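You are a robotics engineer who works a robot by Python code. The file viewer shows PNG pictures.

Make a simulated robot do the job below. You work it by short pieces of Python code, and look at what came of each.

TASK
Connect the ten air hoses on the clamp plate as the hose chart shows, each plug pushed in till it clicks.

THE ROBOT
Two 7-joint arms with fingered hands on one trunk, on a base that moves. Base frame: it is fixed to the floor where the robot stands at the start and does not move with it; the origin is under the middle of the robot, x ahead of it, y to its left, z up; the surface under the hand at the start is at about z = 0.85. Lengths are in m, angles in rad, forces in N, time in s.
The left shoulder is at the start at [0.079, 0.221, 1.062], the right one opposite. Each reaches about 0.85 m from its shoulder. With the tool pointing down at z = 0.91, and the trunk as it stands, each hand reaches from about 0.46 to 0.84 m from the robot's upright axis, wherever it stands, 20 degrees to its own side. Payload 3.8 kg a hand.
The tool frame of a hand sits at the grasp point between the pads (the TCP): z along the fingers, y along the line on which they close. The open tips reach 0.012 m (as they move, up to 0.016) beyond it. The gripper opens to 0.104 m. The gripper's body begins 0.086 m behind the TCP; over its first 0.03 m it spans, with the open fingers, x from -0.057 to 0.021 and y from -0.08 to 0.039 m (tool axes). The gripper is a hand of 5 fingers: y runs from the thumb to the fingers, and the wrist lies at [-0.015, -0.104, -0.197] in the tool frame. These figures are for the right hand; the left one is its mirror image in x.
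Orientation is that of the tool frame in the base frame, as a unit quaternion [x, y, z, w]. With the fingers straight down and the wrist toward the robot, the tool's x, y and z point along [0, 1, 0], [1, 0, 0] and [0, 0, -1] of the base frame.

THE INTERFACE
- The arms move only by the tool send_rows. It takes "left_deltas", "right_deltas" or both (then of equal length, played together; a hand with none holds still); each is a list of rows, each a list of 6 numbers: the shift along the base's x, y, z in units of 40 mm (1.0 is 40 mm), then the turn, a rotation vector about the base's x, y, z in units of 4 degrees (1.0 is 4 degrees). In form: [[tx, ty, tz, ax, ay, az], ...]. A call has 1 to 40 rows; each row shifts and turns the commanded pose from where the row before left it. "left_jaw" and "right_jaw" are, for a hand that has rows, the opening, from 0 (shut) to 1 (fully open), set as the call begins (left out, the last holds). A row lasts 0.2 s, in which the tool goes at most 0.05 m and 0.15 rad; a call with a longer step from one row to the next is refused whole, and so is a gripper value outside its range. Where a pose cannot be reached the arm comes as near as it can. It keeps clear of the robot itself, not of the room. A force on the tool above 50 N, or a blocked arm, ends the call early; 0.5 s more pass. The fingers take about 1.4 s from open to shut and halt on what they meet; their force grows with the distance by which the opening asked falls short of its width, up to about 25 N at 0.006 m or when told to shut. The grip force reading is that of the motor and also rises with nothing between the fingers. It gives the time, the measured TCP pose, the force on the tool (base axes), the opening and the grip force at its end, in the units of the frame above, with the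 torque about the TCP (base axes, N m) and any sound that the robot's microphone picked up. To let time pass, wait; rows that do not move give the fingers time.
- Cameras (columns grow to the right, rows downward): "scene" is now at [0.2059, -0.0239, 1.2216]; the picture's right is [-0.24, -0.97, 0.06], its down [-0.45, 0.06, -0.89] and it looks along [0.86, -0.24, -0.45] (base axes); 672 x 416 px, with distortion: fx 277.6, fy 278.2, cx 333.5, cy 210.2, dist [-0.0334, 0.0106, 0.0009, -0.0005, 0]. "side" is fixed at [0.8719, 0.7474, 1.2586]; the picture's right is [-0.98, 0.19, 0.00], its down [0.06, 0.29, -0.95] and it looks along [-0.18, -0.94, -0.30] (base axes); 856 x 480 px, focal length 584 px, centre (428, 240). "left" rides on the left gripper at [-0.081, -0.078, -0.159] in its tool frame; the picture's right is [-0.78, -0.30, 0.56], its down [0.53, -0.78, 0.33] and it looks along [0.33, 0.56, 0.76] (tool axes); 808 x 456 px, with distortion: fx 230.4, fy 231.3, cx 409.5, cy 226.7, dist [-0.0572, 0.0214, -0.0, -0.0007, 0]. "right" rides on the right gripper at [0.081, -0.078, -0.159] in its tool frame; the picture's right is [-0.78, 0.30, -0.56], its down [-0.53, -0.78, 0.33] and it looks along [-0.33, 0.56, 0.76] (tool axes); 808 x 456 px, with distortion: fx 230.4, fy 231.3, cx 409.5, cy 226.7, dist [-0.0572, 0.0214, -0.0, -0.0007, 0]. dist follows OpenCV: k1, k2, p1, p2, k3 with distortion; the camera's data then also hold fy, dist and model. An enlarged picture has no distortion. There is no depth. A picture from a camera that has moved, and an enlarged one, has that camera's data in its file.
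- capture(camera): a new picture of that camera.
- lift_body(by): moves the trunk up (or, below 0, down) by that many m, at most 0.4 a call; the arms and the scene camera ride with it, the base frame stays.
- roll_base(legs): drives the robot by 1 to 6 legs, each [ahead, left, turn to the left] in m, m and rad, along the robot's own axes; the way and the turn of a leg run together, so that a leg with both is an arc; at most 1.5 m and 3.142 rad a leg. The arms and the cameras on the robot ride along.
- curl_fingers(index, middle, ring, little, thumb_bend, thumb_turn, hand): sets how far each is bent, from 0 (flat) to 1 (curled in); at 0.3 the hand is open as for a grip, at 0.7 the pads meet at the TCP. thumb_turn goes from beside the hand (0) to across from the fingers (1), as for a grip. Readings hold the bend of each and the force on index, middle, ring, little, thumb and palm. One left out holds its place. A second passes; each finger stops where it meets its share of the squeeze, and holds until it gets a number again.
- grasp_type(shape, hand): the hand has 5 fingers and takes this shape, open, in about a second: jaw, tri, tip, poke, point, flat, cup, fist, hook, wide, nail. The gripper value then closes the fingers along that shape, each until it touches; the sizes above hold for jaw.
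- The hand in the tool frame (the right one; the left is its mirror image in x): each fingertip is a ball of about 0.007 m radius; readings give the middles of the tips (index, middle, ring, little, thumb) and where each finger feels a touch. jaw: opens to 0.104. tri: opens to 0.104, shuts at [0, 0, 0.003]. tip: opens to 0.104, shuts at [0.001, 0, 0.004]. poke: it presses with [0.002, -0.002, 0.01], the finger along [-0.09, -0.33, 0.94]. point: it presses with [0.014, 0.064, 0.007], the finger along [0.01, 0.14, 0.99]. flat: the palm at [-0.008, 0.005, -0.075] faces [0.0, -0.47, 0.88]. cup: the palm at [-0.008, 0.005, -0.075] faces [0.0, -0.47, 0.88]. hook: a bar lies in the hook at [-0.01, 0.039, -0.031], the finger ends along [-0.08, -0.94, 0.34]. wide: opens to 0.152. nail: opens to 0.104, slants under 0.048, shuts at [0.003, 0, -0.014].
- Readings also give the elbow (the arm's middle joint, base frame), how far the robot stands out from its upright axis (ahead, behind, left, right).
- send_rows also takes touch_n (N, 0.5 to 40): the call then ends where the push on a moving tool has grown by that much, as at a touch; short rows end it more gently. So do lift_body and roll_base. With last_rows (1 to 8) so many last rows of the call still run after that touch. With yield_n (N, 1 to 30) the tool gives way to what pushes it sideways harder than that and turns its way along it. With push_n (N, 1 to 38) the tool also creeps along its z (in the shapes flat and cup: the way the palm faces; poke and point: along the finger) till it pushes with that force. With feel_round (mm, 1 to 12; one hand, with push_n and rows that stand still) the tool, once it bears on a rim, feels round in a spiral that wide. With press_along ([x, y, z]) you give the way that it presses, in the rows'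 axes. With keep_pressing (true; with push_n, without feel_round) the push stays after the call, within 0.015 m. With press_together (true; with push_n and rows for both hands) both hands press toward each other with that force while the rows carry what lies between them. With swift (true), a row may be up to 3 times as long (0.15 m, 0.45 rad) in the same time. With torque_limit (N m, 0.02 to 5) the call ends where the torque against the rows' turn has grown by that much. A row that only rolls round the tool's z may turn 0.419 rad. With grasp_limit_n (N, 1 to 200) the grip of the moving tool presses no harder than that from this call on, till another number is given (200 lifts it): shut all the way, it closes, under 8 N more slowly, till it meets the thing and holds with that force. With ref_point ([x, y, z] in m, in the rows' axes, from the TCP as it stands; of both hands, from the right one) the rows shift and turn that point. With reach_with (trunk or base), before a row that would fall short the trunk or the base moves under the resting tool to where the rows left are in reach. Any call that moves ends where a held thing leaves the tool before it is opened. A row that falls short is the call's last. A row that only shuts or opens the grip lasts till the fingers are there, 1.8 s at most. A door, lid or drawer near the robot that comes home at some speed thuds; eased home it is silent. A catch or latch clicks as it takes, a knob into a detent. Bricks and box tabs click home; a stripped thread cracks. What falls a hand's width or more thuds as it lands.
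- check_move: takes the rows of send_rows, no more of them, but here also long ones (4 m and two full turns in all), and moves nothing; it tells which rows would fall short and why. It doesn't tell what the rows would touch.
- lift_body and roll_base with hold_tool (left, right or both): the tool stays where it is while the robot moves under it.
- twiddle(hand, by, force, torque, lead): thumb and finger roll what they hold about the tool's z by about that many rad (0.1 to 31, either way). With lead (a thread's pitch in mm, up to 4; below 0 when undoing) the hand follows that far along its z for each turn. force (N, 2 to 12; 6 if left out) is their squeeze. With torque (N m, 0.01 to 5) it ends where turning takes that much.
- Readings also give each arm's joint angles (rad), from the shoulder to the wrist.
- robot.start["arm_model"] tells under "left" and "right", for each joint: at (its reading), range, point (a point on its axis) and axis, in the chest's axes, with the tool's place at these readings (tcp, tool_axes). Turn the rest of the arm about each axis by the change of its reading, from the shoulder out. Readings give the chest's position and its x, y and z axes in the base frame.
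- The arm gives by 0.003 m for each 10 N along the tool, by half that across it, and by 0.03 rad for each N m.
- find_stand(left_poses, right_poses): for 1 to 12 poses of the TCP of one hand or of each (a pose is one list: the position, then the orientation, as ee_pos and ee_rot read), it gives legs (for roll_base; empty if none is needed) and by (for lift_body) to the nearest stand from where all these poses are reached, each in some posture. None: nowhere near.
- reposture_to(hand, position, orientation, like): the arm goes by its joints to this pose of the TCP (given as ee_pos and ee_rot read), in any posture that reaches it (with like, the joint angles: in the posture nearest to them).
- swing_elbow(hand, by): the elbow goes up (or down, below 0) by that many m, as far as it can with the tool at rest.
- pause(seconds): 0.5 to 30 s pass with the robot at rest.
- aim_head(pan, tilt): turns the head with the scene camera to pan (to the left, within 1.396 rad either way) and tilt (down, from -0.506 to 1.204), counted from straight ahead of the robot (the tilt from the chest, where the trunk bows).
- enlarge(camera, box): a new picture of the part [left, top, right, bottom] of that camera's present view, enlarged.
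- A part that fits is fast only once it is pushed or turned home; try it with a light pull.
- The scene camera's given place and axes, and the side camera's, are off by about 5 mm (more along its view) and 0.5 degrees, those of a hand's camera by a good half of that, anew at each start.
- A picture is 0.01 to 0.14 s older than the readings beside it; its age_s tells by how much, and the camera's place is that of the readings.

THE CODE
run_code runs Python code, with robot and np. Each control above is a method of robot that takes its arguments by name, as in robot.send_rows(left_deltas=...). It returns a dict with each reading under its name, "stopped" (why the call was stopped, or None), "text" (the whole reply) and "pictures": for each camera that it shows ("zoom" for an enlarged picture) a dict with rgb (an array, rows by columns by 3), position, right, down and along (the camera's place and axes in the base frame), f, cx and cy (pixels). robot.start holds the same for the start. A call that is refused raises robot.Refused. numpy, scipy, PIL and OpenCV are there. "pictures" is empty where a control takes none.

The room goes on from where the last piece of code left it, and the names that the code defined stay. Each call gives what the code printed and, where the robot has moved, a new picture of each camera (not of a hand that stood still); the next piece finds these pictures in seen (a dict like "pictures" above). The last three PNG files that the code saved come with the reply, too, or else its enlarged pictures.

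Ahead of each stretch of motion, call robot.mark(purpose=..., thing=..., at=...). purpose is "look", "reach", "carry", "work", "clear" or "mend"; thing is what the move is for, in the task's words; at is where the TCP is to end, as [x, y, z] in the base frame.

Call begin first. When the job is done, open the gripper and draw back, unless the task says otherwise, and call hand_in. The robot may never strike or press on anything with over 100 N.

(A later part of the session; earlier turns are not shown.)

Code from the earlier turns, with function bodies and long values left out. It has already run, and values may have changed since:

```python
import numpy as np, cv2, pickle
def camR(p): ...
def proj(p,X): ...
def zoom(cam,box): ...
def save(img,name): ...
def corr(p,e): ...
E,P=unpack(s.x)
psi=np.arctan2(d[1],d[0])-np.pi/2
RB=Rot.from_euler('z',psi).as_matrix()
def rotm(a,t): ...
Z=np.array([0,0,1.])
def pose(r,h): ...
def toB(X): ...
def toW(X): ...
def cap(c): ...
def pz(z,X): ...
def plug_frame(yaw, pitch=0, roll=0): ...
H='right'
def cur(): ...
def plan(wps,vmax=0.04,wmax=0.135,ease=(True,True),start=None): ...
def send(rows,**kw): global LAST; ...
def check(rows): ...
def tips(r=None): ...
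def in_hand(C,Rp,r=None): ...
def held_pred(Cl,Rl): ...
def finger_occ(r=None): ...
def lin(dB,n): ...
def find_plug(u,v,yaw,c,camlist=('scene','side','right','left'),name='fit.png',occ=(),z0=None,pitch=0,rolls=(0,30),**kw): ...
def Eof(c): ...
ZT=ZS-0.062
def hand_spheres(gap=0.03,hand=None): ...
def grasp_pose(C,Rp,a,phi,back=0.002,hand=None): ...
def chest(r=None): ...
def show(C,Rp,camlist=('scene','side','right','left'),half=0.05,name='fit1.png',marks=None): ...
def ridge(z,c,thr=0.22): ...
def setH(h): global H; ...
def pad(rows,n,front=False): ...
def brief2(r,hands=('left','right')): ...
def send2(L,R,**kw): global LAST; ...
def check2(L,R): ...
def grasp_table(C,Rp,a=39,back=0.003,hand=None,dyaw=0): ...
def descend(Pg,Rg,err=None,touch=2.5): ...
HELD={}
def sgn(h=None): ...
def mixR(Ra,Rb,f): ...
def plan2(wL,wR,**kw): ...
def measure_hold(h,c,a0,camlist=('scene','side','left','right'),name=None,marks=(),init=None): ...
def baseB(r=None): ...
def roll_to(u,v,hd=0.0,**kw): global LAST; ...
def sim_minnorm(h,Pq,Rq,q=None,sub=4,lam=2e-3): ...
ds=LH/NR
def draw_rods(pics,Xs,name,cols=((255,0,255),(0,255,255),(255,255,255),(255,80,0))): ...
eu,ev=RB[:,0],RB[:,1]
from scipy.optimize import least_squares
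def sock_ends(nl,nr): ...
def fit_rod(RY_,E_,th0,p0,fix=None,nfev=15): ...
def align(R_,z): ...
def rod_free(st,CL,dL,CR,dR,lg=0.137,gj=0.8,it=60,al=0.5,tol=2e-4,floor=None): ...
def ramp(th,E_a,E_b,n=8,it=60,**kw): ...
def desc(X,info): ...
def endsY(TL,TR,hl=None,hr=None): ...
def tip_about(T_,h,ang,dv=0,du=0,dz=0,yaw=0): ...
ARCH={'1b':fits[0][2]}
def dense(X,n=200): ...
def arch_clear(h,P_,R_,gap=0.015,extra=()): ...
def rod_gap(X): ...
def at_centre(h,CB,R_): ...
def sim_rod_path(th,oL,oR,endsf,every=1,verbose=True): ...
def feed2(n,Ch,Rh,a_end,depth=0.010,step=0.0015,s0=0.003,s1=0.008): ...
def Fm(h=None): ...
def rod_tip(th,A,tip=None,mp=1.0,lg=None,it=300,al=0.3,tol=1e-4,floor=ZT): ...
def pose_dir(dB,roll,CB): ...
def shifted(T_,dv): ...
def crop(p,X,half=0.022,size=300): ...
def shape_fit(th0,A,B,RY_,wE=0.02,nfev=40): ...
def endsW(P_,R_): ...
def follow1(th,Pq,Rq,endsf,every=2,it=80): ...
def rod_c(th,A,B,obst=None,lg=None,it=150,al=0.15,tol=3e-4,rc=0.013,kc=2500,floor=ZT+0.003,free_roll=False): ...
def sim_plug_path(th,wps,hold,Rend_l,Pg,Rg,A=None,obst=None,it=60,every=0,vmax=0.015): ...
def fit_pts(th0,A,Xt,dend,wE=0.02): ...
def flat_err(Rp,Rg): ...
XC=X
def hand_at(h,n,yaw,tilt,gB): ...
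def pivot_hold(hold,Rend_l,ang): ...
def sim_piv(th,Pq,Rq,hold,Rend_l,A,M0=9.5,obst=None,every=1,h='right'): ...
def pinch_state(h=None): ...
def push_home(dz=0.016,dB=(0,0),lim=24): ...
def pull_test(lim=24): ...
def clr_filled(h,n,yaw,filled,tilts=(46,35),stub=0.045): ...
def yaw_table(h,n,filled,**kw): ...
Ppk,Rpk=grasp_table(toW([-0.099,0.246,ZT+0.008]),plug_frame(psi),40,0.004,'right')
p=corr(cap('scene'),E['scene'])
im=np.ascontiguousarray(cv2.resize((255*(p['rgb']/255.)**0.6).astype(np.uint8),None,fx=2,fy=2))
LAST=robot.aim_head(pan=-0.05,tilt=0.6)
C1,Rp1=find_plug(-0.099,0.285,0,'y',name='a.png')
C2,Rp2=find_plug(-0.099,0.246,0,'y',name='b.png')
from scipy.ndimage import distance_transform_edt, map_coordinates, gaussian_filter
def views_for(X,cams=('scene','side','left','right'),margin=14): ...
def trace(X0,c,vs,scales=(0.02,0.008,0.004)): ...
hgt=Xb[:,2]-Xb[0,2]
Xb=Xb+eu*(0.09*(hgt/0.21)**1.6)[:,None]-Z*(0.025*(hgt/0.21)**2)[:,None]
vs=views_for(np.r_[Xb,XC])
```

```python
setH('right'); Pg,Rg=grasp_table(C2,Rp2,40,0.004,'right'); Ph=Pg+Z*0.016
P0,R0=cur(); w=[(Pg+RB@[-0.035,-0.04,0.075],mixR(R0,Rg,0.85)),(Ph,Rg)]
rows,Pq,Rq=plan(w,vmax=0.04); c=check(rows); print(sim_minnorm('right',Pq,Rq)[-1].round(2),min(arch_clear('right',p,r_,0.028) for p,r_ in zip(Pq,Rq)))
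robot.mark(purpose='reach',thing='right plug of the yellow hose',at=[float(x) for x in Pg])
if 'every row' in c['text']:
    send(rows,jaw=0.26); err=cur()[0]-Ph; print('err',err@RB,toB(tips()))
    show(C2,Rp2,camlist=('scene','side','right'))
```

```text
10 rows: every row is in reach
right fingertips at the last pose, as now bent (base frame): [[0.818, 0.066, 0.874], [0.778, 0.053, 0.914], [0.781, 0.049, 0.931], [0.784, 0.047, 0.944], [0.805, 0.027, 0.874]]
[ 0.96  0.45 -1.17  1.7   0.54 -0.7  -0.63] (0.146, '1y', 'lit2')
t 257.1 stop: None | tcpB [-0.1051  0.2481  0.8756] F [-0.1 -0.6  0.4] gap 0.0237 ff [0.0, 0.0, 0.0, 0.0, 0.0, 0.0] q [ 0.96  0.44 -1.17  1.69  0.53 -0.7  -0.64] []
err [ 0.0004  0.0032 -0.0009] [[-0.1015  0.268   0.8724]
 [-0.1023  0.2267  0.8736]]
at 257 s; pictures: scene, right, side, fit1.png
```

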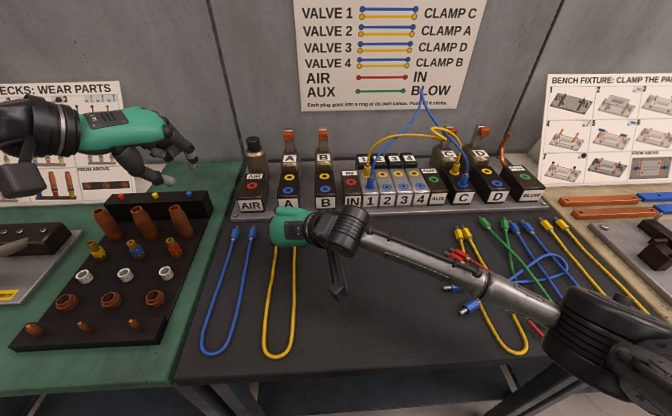

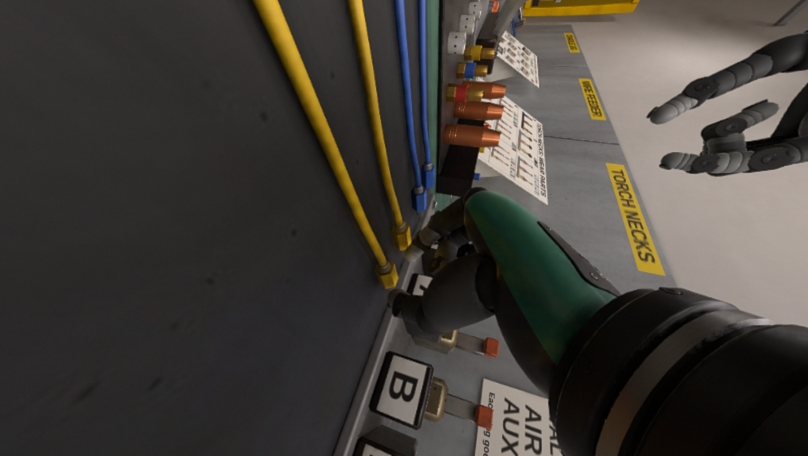

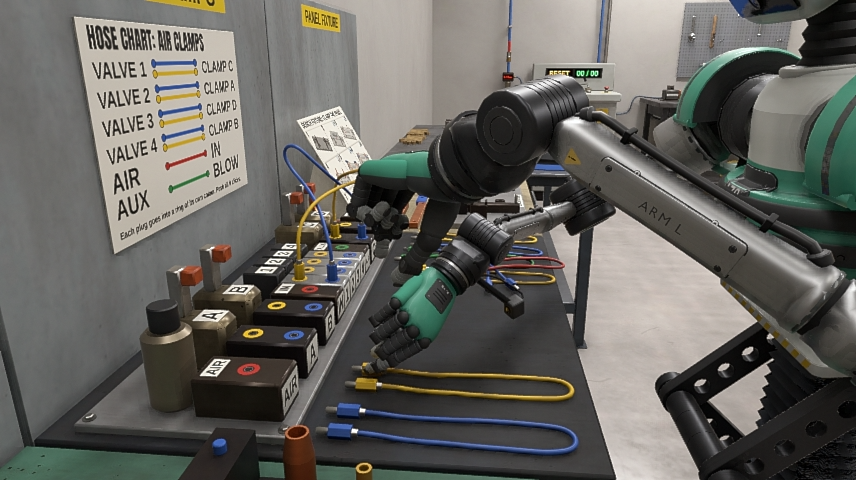

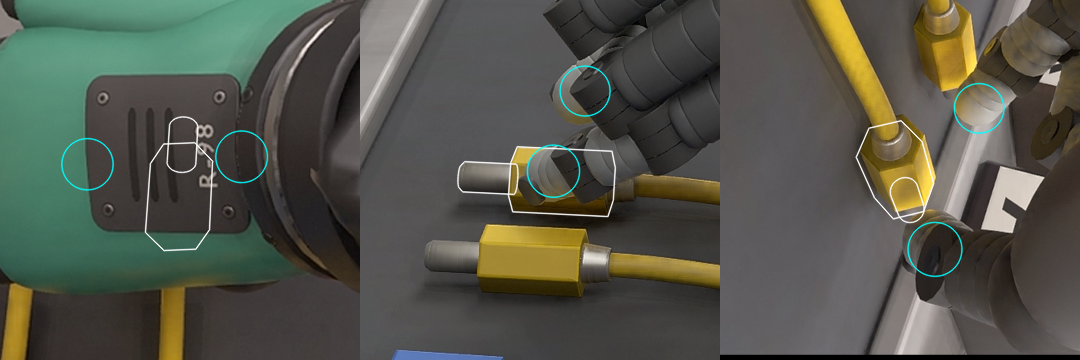

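```python
def close(lift=0.0005,lim=20):
    r=send(lin([0,0,lift],1)+[[0]*6]*6,jaw=0.0,grasp_limit_n=lim); print('  touch',r.get(H+'_touch')); pinch_state(); return r
e,T=descend(Pg,Rg,err)
if abs(e[:2]).max()<0.003 and T[:,2].max()<0.8605:
    close(); ChR,RhR=measure_hold('right','y',40,camlist=('side','right','left'),init=(C2,Rp2))
    x0=np.cross(Z,RhR[:,2]); print('roll',np.degrees(np.arctan2(RhR[:,0]@np.cross(RhR[:,2],x0),RhR[:,0]@x0)),toB(ChR))
```

```text
t 258.6 stop: None | tcpB [-0.1055  0.2455  0.8606] F [0.  0.  0.2] gap 0.0237 ff [0.9, 0.0, 0.0, 0.0, 0.4, 0.1] q [ 0.92  0.44 -1.18  1.67  0.5  -0.67 -0.63] []
  off [0.     0.0006 0.0001] tips z [0.8574 0.8595]
t 260.5 stop: None | tcpB [-0.1076  0.245   0.8617] F [ 0.4 -0.   2.1] gap 0.0088 ff [12.1, 0.0, 0.0, 0.1, 9.1, 0.1] q [ 0.92  0.44 -1.17  1.68  0.5  -0.67 -0.63] []
  touch [[0.0014, 0.0076, 0.0048], None, None, None, [0.0007, -0.0063, 0.0027]]
   right pinch: tips dx 0.0011 dy 0.0217 dz 0.0018 force 12.1 9.1
held: Cl [-0.0032  0.0011  0.0084] a 41.1 side -0.3 axisB [ 0.9998 -0.0077  0.0186] tipB [-0.0711  0.2458  0.8593] grip at -0.0063 [53, 31, 14] [-0.   0.2  0.1 -0.1 -0.1 -0.3] 0.59
roll 21.03119032031995 [-0.0991  0.246   0.8588]
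at 261 s; pictures: scene, right, side, right.png
```

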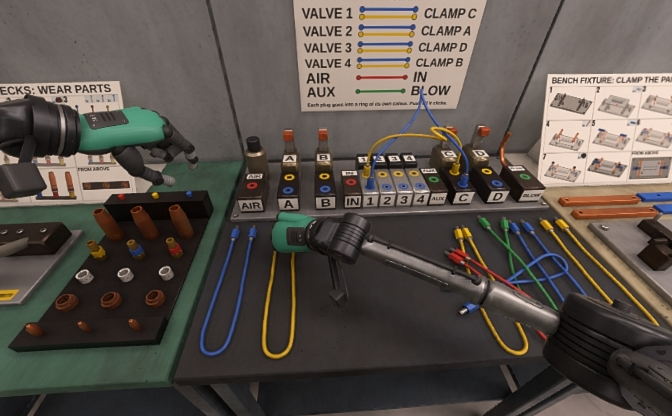

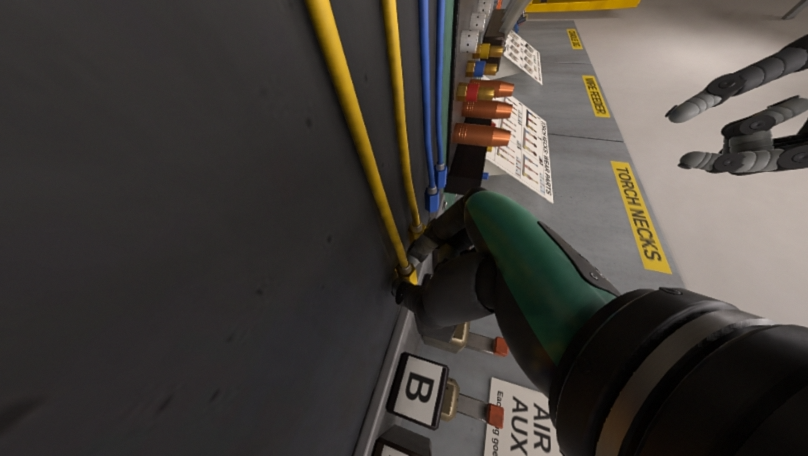

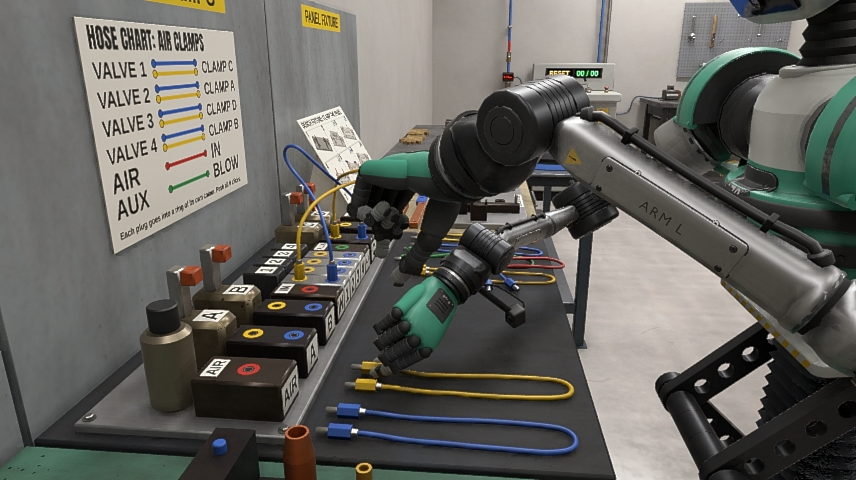

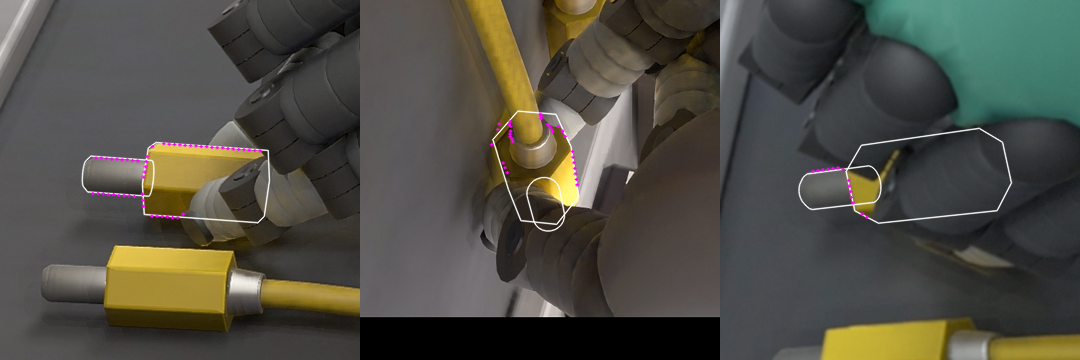

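```python
def hand_gap(oL,oR):
    n=max(len(oL[1]),len(oR[1])); SL_,_=hand_spheres(0.028,'left'); SR_,_=hand_spheres(0.028,'right'); best=9
    for i in range(n):
        a=min(len(oL[1])-1,int((i+1)/n*len(oL[1])+0.5)-1); b=min(len(oR[1])-1,int((i+1)/n*len(oR[1])+0.5)-1)
        A=oL[1][max(a,0)]+SL_[:,:3]@oL[2][max(a,0)].T; B=oR[1][max(b,0)]+SR_[:,:3]@oR[2][max(b,0)].T
        best=min(best,(np.linalg.norm(A[:,None]-B[None],axis=2)-SL_[:,3:4]-SR_[:,3][None]).min())
    return round(float(best),3)
def aside(h,ang=30,up=0.03,pivot=0.24):
    P_,R_=pose(LAST,h); d=R_@HELD[h][1][:,2]; d[2]=0; d/=np.linalg.norm(d); c=P_-d*pivot; out=[]
    for f,zz in ((0.1,0.6),(1,1)):
        Q=rotm(Z,-sgn(h)*np.radians(ang*f)); out.append((c+Q@(P_-c)+Z*up*zz,Q@R_))
    return out
PgL,RgL=grasp_table(C1,Rp1,40,0.004,'left'); PhL=PgL+Z*0.02
PL,RL=pose(LAST,'left'); L,R,out=plan2([(PgL+RB@[-0.03,0.04,0.11],mixR(RL,RgL,0.7)),(PhL,RgL)],aside('right',32),vmax=0.03)
R=pad(out[1][0],len(L)) if len(out[1][0])<len(L) else R
print(len(out[0][0]),len(out[1][0]),hand_gap(out[0],out[1]),sim_minnorm('left',out[0][1],out[0][2])[-1].round(2),toB(out[1][1][-1]))
robot.mark(purpose='reach',thing='left plug of the yellow hose',at=[float(x) for x in PgL])
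if check2(L,R):
    send2(L,R,left_jaw=0.26,right_jaw=0.0,grasp_limit_n=20); pinch_state('right'); setH('left'); err=cur()[0]-PhL; print(err@RB)
    C1,Rp1=find_plug(-0.099,0.283,0,'y',name='a.png',occ=finger_occ())
```

```text
11 8 0.034 [ 0.66  0.78 -0.79  1.86  0.94 -0.66 -1.12] [-0.1451  0.1181  0.8917]
11 rows: ['every row is in reach']
t 263.9 stop: None []
   L [-0.1046  0.2842  0.8807] F [0.1 0.2 0.8] gap 0.0275 ff [0.1, 0.0, 0.0, 0.1, 0.0, 0.1] q [ 0.67  0.77 -0.79  1.86  0.93 -0.67 -1.11] elb [-0.5   0.6   0.99]
   R [-0.143   0.1162  0.8923] F [-0.9  0.4 -1.1] gap 0.0068 ff [7.7, 0.0, 0.0, 0.0, 7.8, 0.0] q [ 0.7   0.6  -0.98  2.04  0.03 -1.16 -0.14] elb [-0.48 -0.18  0.97]
   right pinch: tips dx -0.0012 dy 0.0216 dz -0.0001 force 7.7 7.8
[ 0.001  -0.0008  0.0007]
plug [-0.0979  0.2837  0.8576] yaw 2.3 pitch -1.2 roll 16.1 [0, 36, 42, 47] [-0.   0.  -0.2 -0.8 -0.4 -0.2  0.4  0.2] 0.82
at 264 s; pictures: scene, right, left, side, a.png
```

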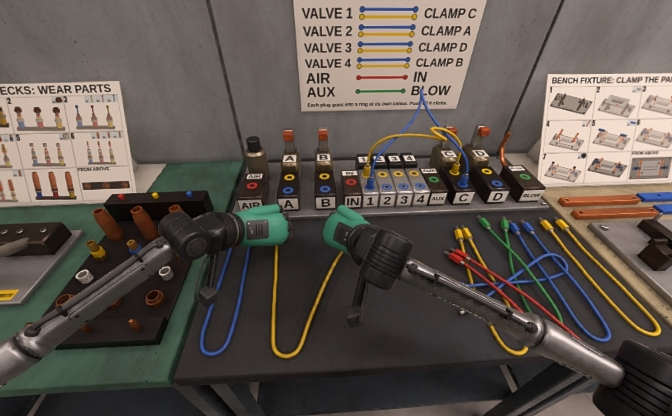

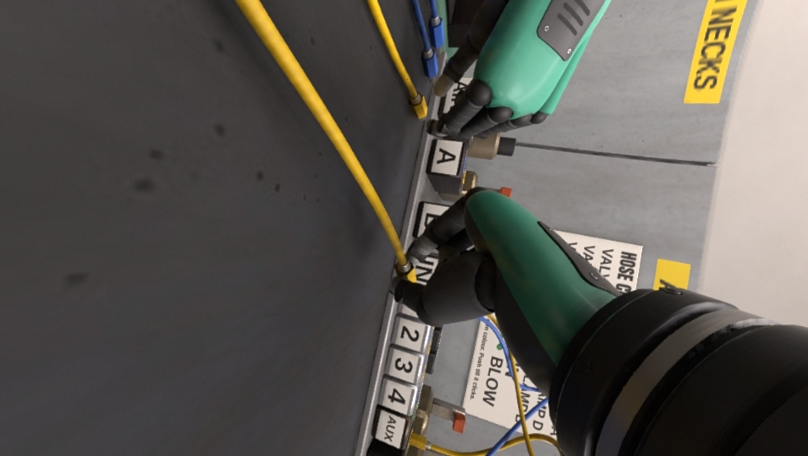

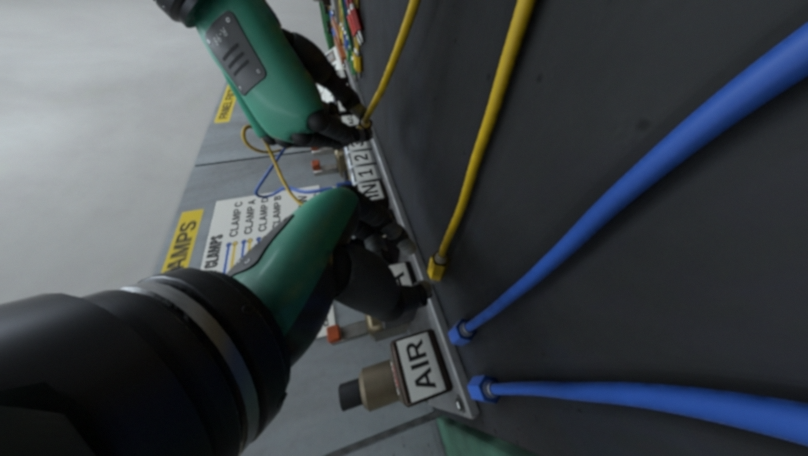

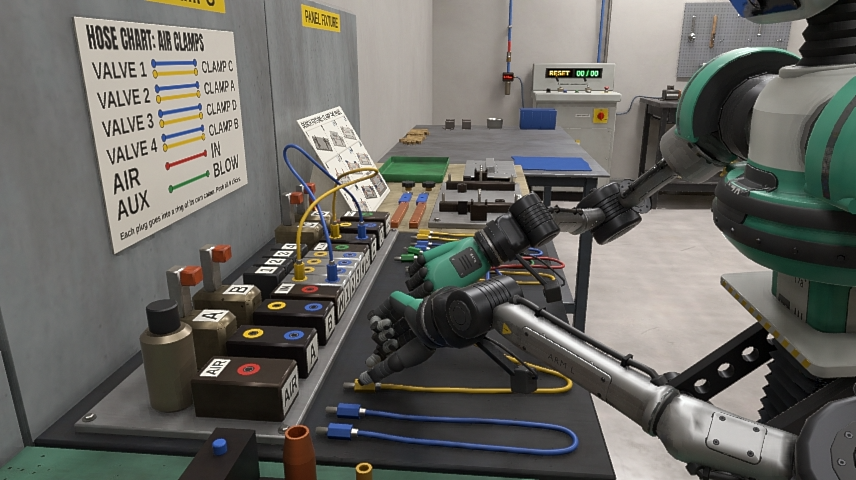

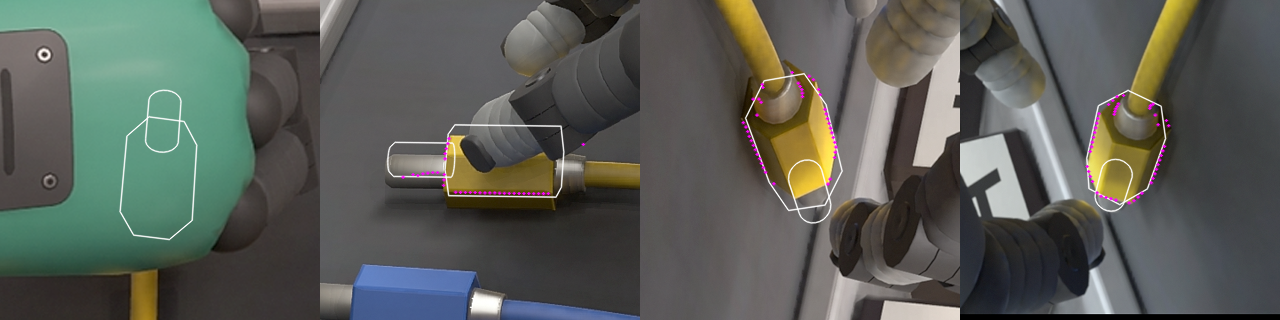

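```python
setH('right'); ChR,RhR=measure_hold('right','y',40,camlist=('scene','side','right','left'),init=held_pred(*HELD['right'])); print(HELD['right'][1].round(2),LAST['right_touch'],LAST['right_fingertips'],LAST['right_grip_force'],LAST['right_bend'])
setH('left'); C1,Rp1=find_plug(-0.099,0.285,0,'y',name='a.png',occ=[(o,r_*0.9) for o,r_ in finger_occ()],z0=0.856,rolls=(0,),rngs=(3,2,1.5,1.2))
```

```text
held: Cl [-0.0035  0.0006  0.0086] a 44.0 side -5.1 axisB [ 0.7947 -0.6038  0.0626] tipB [-0.1129  0.0952  0.8911] grip at -0.0073 [13, 0, 34, 29] [ 0.3  0.2  0.   0.  -0.3 -0.3 -0.4  0.3] 0.77
[[-0.37 -0.62 -0.69]
 [ 0.9  -0.43 -0.09]
 [-0.24 -0.65  0.72]] [[0.0009, 0.0093, 0.0042], None, None, None, [0.0026, -0.0057, 0.0029]] [[0.001, 0.0102, 0.003], [-0.0085, -0.0033, -0.0596], [-0.0251, -0.0041, -0.0657], [-0.0377, -0.0062, -0.0699], [0.0022, -0.0114, 0.0031]] 9.1 [0.67, 1.0, 1.0, 1.0, 0.66, 1.0]
plug [-0.0982  0.2853  0.8562] yaw 3.9 pitch -0.5 roll -4.7 [0, 59, 57, 51] [ 0.  -0.  -0.6  0.6 -0.1 -1.  -1.2 -1. ] 0.69
at 264 s; pictures: right.png, a.png
```

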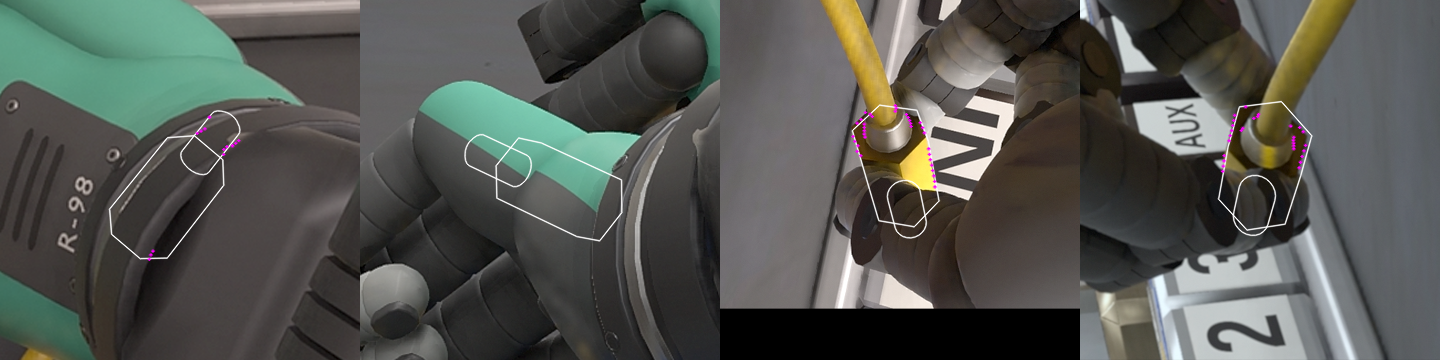

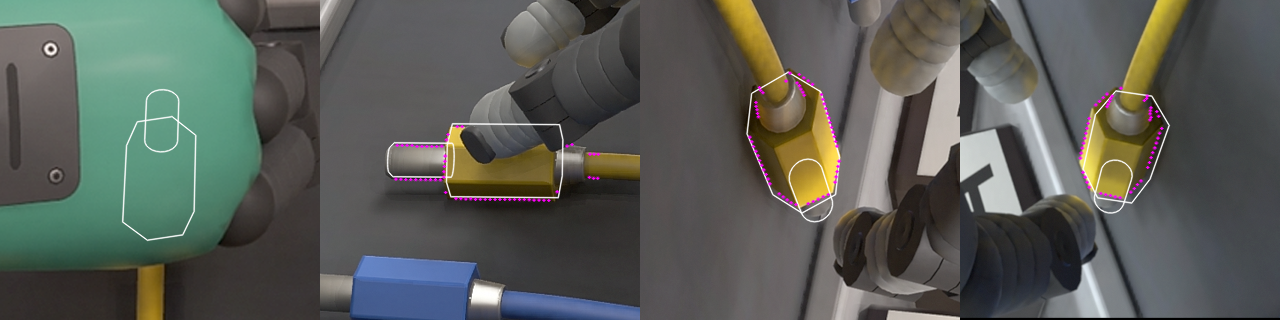

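```python
setH('left'); C1=toW([-0.0985,0.2862,0.856]); Rp1=plug_frame(psi+np.radians(4))
PgL,RgL=grasp_table(C1,Rp1,40,0.002,'left'); e,T=descend(PgL,RgL,err)
if abs(e[:2]).max()<0.003 and T[:,2].max()<0.861:
    send2(lin([0,0,0.0008],1)+[[0]*6]*6,[[0]*6]*7,left_jaw=0.0,right_jaw=0.0,grasp_limit_n=22); pinch_state('left'); pinch_state('right')
    ChL,RhL=measure_hold('left','y',40,camlist=('side','right','left'),init=(C1,Rp1)); print(HELD['left'][1].round(2))
```

```text
t 265.5 stop: None | tcpB [-0.1044  0.2858  0.8606] F [-0.8  0.2  0.9] gap 0.0275 ff [0.1, 0.0, 0.1, 0.0, 0.6, 0.0] q [ 0.62  0.74 -0.78  1.84  0.81 -0.65 -1.03] []
  off [-0.0015 -0.0001  0.0006] tips z [0.8577 0.8584]
t 268.4 stop: None []
   L [-0.1044  0.2849  0.8655] F [ 0.  -0.2  5.3] gap 0.0086 ff [16.4, 0.0, 0.0, 0.0, 17.0, 0.0] q [ 0.62  0.74 -0.78  1.85  0.81 -0.65 -1.03] elb [-0.51  0.59  0.99]
   R [-0.1432  0.1158  0.8925] F [-0.3  0.1 -0.4] gap 0.0077 ff [8.7, 0.0, 0.0, 0.0, 8.6, 0.1] q [ 0.7   0.6  -0.98  2.04  0.03 -1.16 -0.14] elb [-0.48 -0.18  0.97]
   left pinch: tips dx -0.0016 dy 0.0146 dz 0.0024 force 16.4 17.0
   right pinch: tips dx 0.0015 dy 0.0204 dz 0.0007 force 8.7 8.6
held: Cl [-0.0031 -0.0004  0.0102] a -38.9 side -0.0 axisB [ 0.998   0.0624 -0.0138] tipB [-0.0706  0.2874  0.8562] grip at -0.0042 [58, 21, 23] [-0.1  0.3  0.3  0.1  0.2 -0.2] 0.62
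[[ 0.15  0.76  0.63]
 [-0.98  0.2  -0.  ]
 [-0.13 -0.62  0.78]]
at 269 s; pictures: scene, left, side, left.png
```

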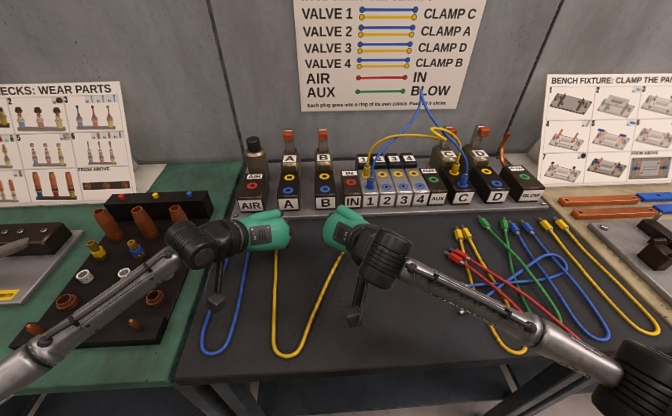

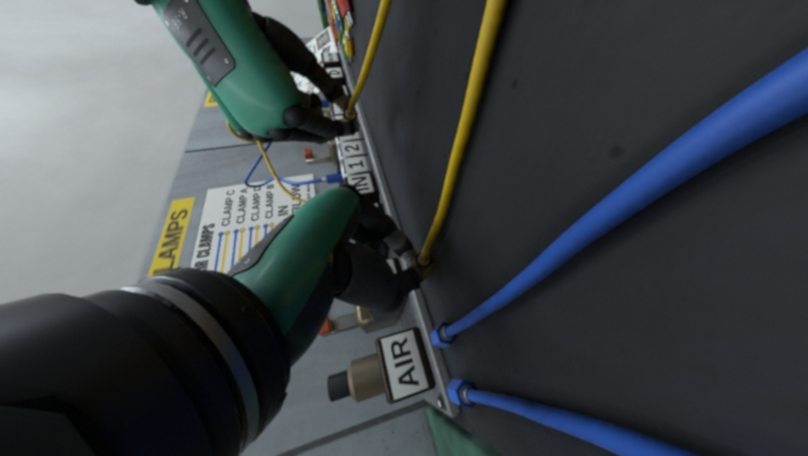

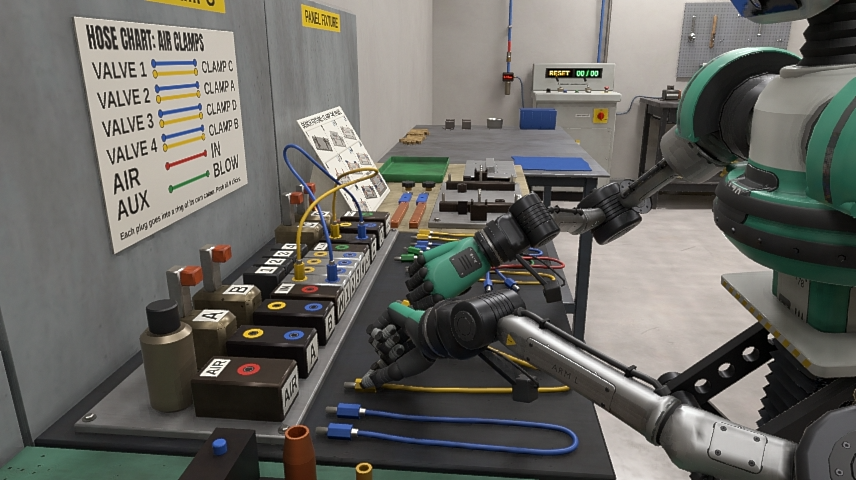

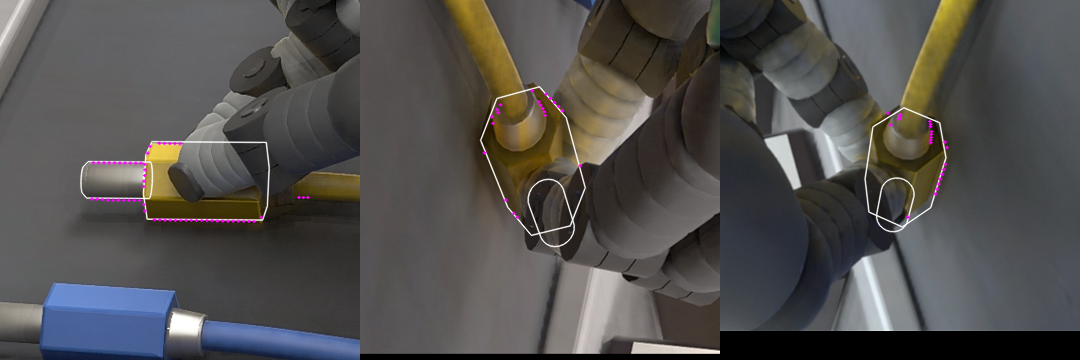

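```python
setH('left'); robot.mark(purpose='mend',thing='left plug of the yellow hose, gripped too high',at=[float(x) for x in PgL])
send([[0]*6]*2+lin([0,0,-0.0035],3)+[[0]*6],jaw=0.24,touch_n=3); print(toB(tips()))
C1,Rp1=find_plug(-0.0985,0.2862,4,'y',name='a.png',camlist=('side','left','right'),occ=[(o,r_*0.9) for o,r_ in finger_occ()],z0=0.856,rolls=(0,),rngs=(3,2,1.5,1.2)); print(in_hand(C1,Rp1)[0],LAST['left_fingertips'])
```

```text
t 271.9 stop: stopped in row 6 (left hand): the force on the tool changed by as much as was asked; the commanded pose now lies on the row's line, as far along as the tool got | tcpB [-0.1022  0.285   0.86  ] F [-1.  -0.4  1.7] gap 0.0255 ff [0.0, 0.1, 0.1, 0.1, 1.0, 0.1] q [ 0.62  0.74 -0.78  1.84  0.8  -0.64 -1.02] []
[[-0.0995  0.2661  0.8574]
 [-0.1008  0.3065  0.8584]]
plug [-0.0971  0.2864  0.856 ] yaw 7.0 pitch 0.1 roll -5.3 [47, 30, 36] [ 0.2  0.3  0.1 -0.1  0.4  0.2] 0.63
[ 0.0003 -0.001   0.0065] [[-0.0011, 0.0191, 0.0028], [0.0081, -0.0035, -0.0478], [0.0247, -0.0066, -0.0563], [0.036, -0.0078, -0.0619], [0.0006, -0.0213, 0.0032]]
at 272 s; pictures: scene, left, side, a.png
```

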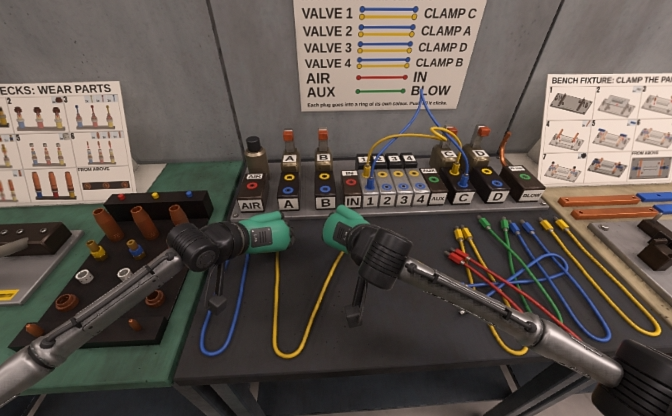

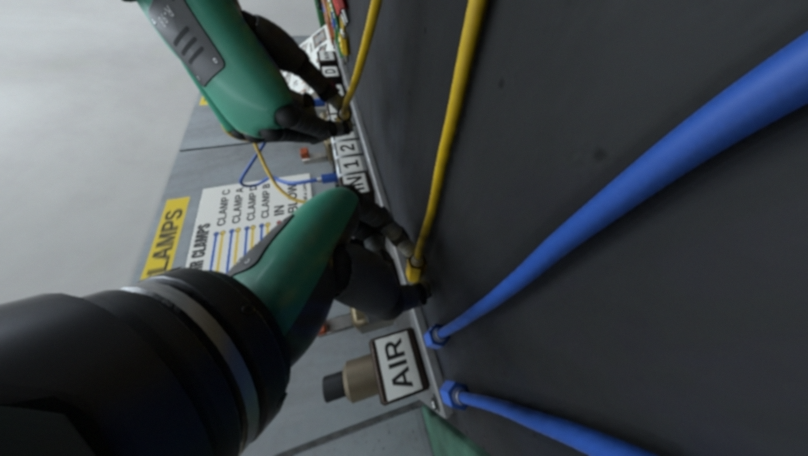

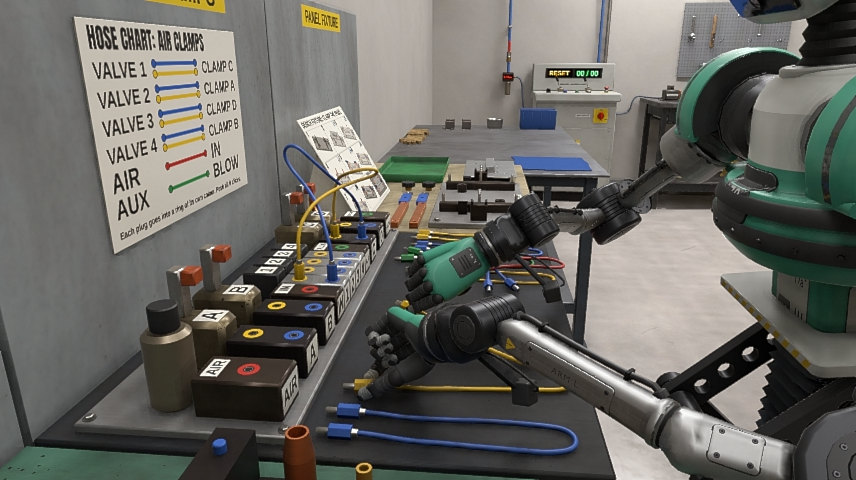

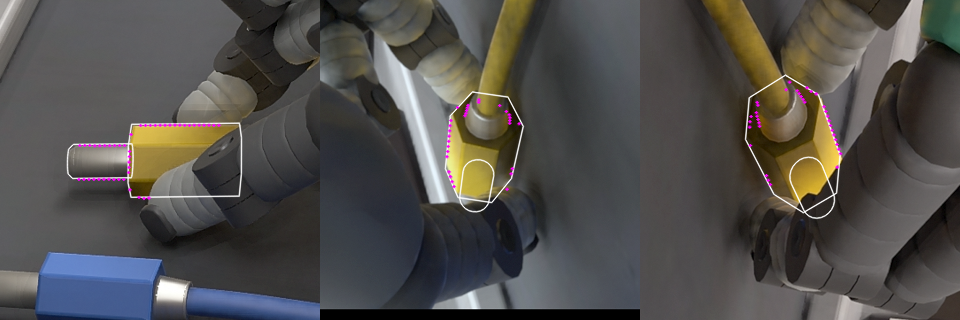

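```python
def grasp_tilt(C,Rp,a=40,back=0.003,hand=None,phi=-7,dyaw=0,zi=None):
    hand=hand or H; Rp2=rotm(Z,np.radians(dyaw))@Rp; pit=np.degrees(np.arcsin(Rp[2,2]))
    P_,R_=grasp_pose(C,Rp2,max(34,a+pit),phi,back,hand); idx=P_+R_@[0,0.0195,0.0035]
    P_[2]+=max(0,(zi or ZT+0.0080)-idx[2]); return P_,R_
setH('left'); PgL,RgL=grasp_tilt(C1,Rp1,40,0.003,'left'); print(toB(PgL),toB(cur()[0]))
Pc,Rc=cur(); rows,Pq,Rq=plan([(PgL+Z*0.0012,RgL),(PgL-Z*0.0012,RgL)],vmax=0.002,wmax=0.05)
send(rows+[[0]*6],touch_n=2.5); print(toB(tips()))
if LAST['left_finger forces'][0]>0.4:
    send([[0]*6]*7,jaw=0.0,grasp_limit_n=22); pinch_state()
    ChL,RhL=measure_hold('left','y',40,camlist=('side','right','left'),init=(C1,Rp1)); print(HELD['left'][1].round(2))
```

```text
[-0.1026  0.2854  0.8614] [-0.1022  0.285   0.86  ]
t 274.0 stop: stopped in row 7 (left hand): the force on the tool changed by as much as was asked; the commanded pose now lies on the row's line, as far along as the tool got | tcpB [-0.1042  0.2867  0.8625] F [-0.  -0.3  1.4] gap 0.0253 ff [1.7, 0.0, 0.1, 0.0, 0.0, 0.0] q [ 0.64  0.68 -0.79  1.87  0.61 -0.81 -0.92] []
[[-0.0993  0.2678  0.8569]
 [-0.1044  0.3073  0.8635]]
t 276.7 stop: stopped in row 7 (left hand): the held thing left the tool; the commanded pose is now the measured one | tcpB [-0.1035  0.2875  0.8606] F [ 0.4 -0.7  4. ] gap 0.0 ff [0.0, 0.0, 0.1, 0.0, 0.0, 0.0] q [ 0.63  0.68 -0.79  1.87  0.61 -0.8  -0.92] []
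   left pinch: tips dx -0.0096 dy -0.0032 dz 0.0015 force 0.0 0.0
held: Cl [ 0.0027 -0.0017  0.0073] a -42.1 side -9.7 axisB [0.9571 0.2844 0.0556] tipB [-0.0697  0.2984  0.8597] grip at -0.0050 [22, 9, 8] [ 0.   0.3  0.2  0.1  0.  -0.1] 0.77
[[-0.22  0.72  0.66]
 [-0.98 -0.14 -0.17]
 [-0.03 -0.68  0.73]]
at 277 s; pictures: scene, left, side, left.png
```

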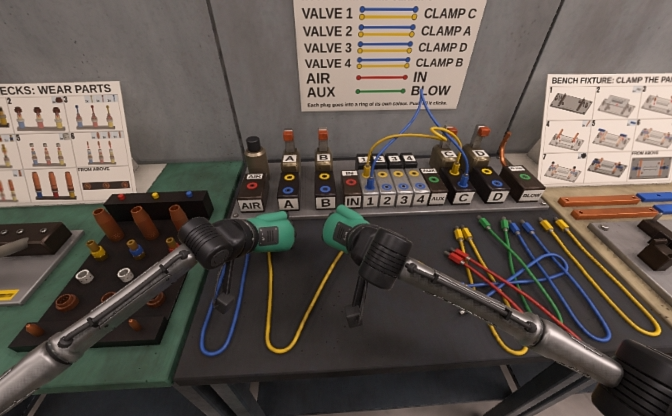

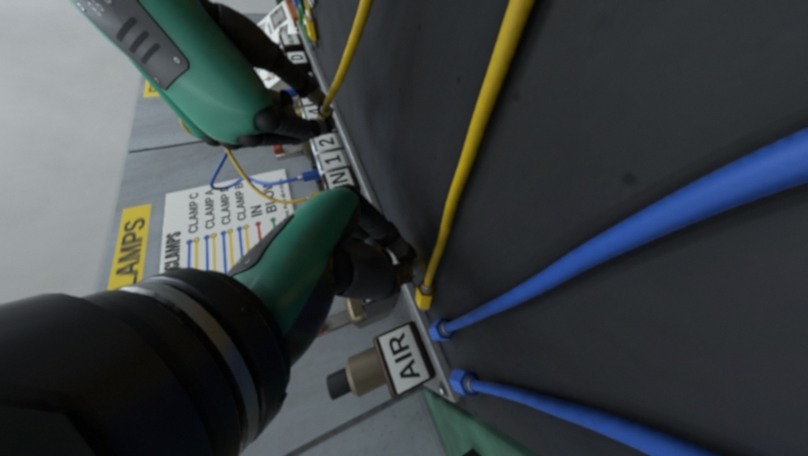

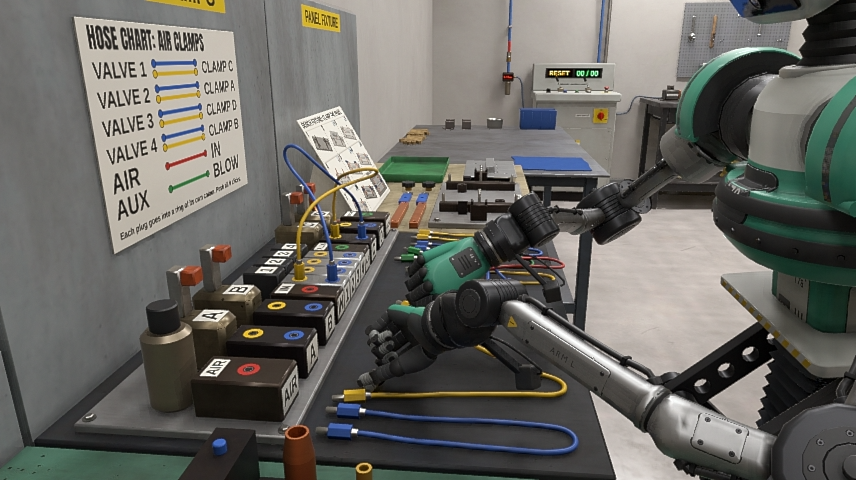

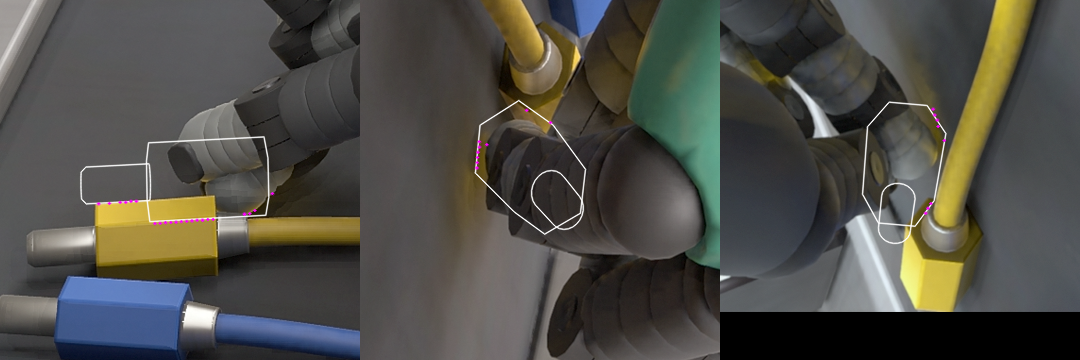

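```python
setH('left'); C1,Rp1=find_plug(-0.088,0.314,8,'y',name='a.png',camlist=('side','left','right','scene'),occ=[(o,r_*0.9) for o,r_ in finger_occ()],z0=0.856,rolls=(0,))
Cb_,Rb_=find_plug(-0.089,0.345,0,'b',name='b.png',camlist=('side','left','scene'),occ=[(o,r_*0.9) for o,r_ in finger_occ()],z0=0.856,rolls=(0,))
```

```text
plug [-0.0891  0.3114  0.8564] yaw 12.4 pitch -0.8 roll -2.2 [71, 51, 26, 0] [ 0.4  0.9 -0.6  0.1  0.1  0.1  0.   0. ] 0.57
plug [-0.0892  0.3425  0.8562] yaw -1.2 pitch -0.4 roll -1.0 [79, 48, 5] [ 0.2  0.8 -0.7  0.2  0.2  0. ] 0.52
at 277 s; pictures: a.png, b.png
```

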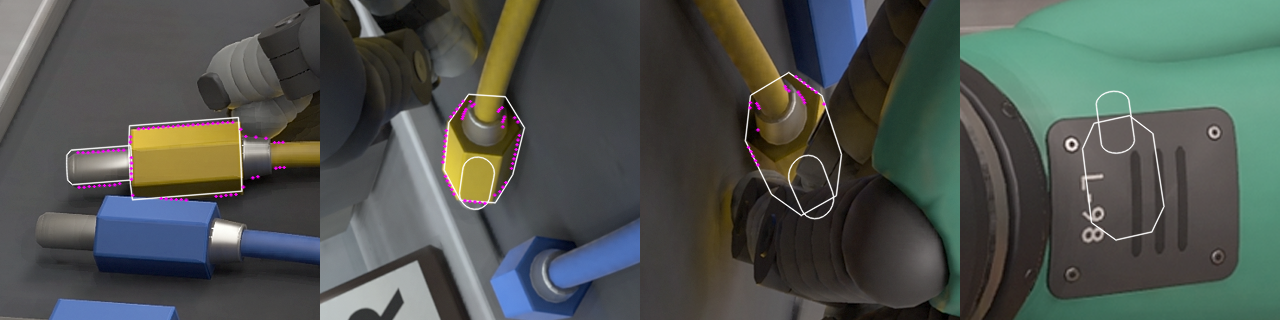

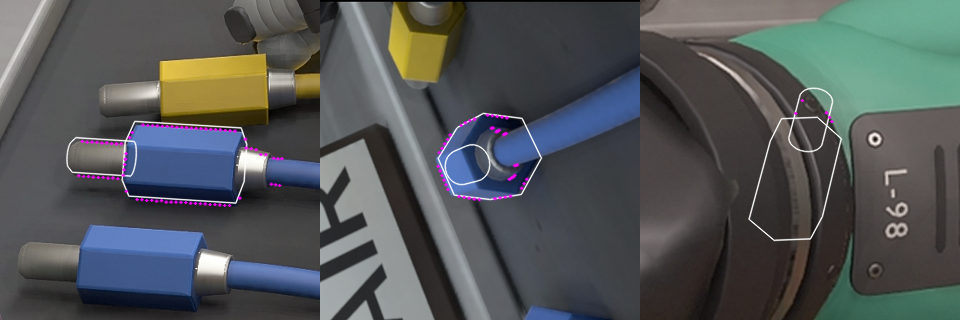

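```python
setH('left'); C1=toW([-0.089,0.3135,0.856]); Rp1=plug_frame(psi+np.radians(11))
PgL,RgL=grasp_tilt(C1,Rp1,39,0.003,'left',phi=-1.5); PgL=PgL-ev*0.002; Pc,Rc=cur()
rows,Pq,Rq=plan([(Pc+RB@[-0.002,-0.002,0.016],Rc),(PgL+Z*0.02,RgL),(PgL+Z*0.013,RgL)],vmax=0.012,wmax=0.06)
send(rows[:1]); send(rows[1:],jaw=0.21); err=cur()[0]-(PgL+Z*0.013); print(err@RB,toB(tips()))
show(C1,Rp1,camlist=('side','left','right'))
```

```text
t 277.4 stop: None | tcpB [-0.1042  0.2861  0.8645] F [-0.2  0.1  0.1] gap 0.0 ff [0.1, 0.0, 0.1, 0.0, 0.0, 0.0] q [ 0.64  0.68 -0.79  1.88  0.61 -0.82 -0.91] []
t 279.0 stop: None | tcpB [-0.0954  0.309   0.8724] F [ 0.2 -0.2  0.3] gap 0.0208 ff [0.0, 0.0, 0.0, 0.0, 0.0, 0.0] q [ 0.58  0.73 -0.72  1.88  0.62 -0.72 -0.86] []
[-0.001  -0.0014 -0.0001] [[-0.0888  0.2933  0.8686]
 [-0.0961  0.3292  0.8709]]
at 279 s; pictures: scene, left, side, fit1.png
```

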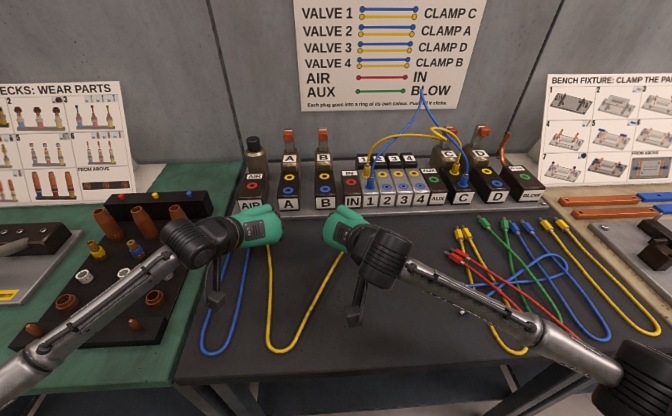

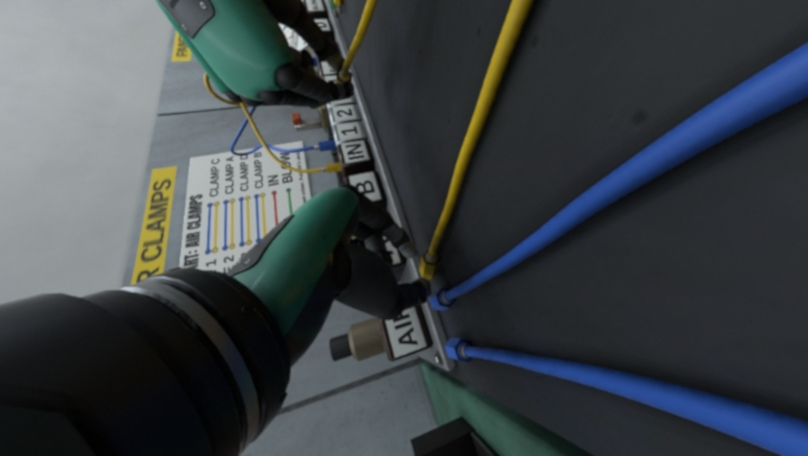

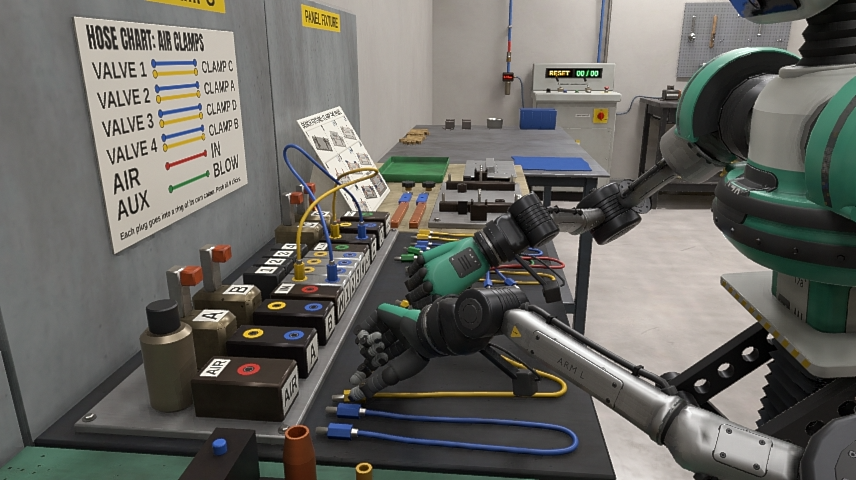

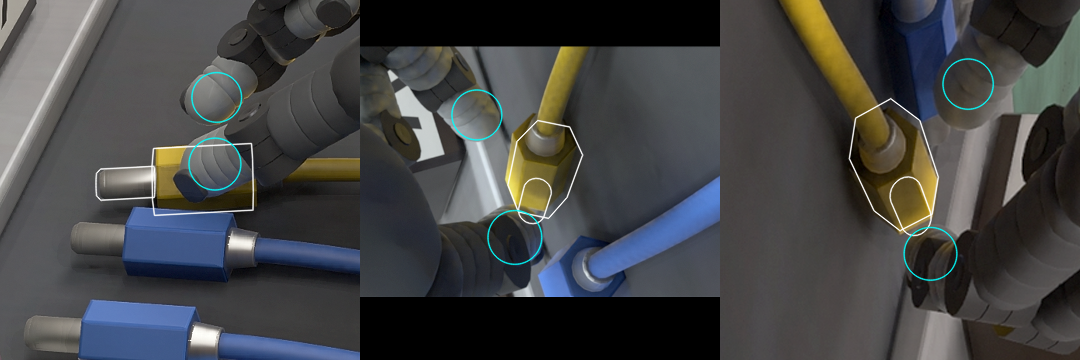

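```python
def press_down(Pg,Rg,err=None,touch=3.0,extra=0.003):
    Pc,Rc=cur(); st=(Pc-(0.4*err if err is not None else 0),Rc)
    rows,Pq,Rq=plan([(Pg,Rg)],vmax=0.005,ease=(False,False),start=st)
    r=send(rows+lin([0,0,-extra],3)+[[0]*6],touch_n=touch); T=toB(tips()); e=toB(cur()[0])-toB(Pg); print('  off',e,'tips',T.round(4).tolist()); return e,T
e,T=press_down(PgL,RgL,err)
show(C1,Rp1,camlist=('side','left','right'))
```

```text
t 280.8 stop: stopped in row 6 (left hand): the force on the tool changed by as much as was asked; the commanded pose now lies on the row's line, as far along as the tool got | tcpB [-0.0939  0.3122  0.8588] F [0.4 0.2 1.2] gap 0.0216 ff [1.4, 0.0, 0.1, 0.0, 0.0, 0.0] q [ 0.57  0.72 -0.73  1.86  0.61 -0.69 -0.87] []
  off [ 0.0005  0.0019 -0.0007] tips [[-0.0873, 0.2965, 0.8551], [-0.0947, 0.3324, 0.8573]]
at 281 s; pictures: scene, left, side, fit1.png
```

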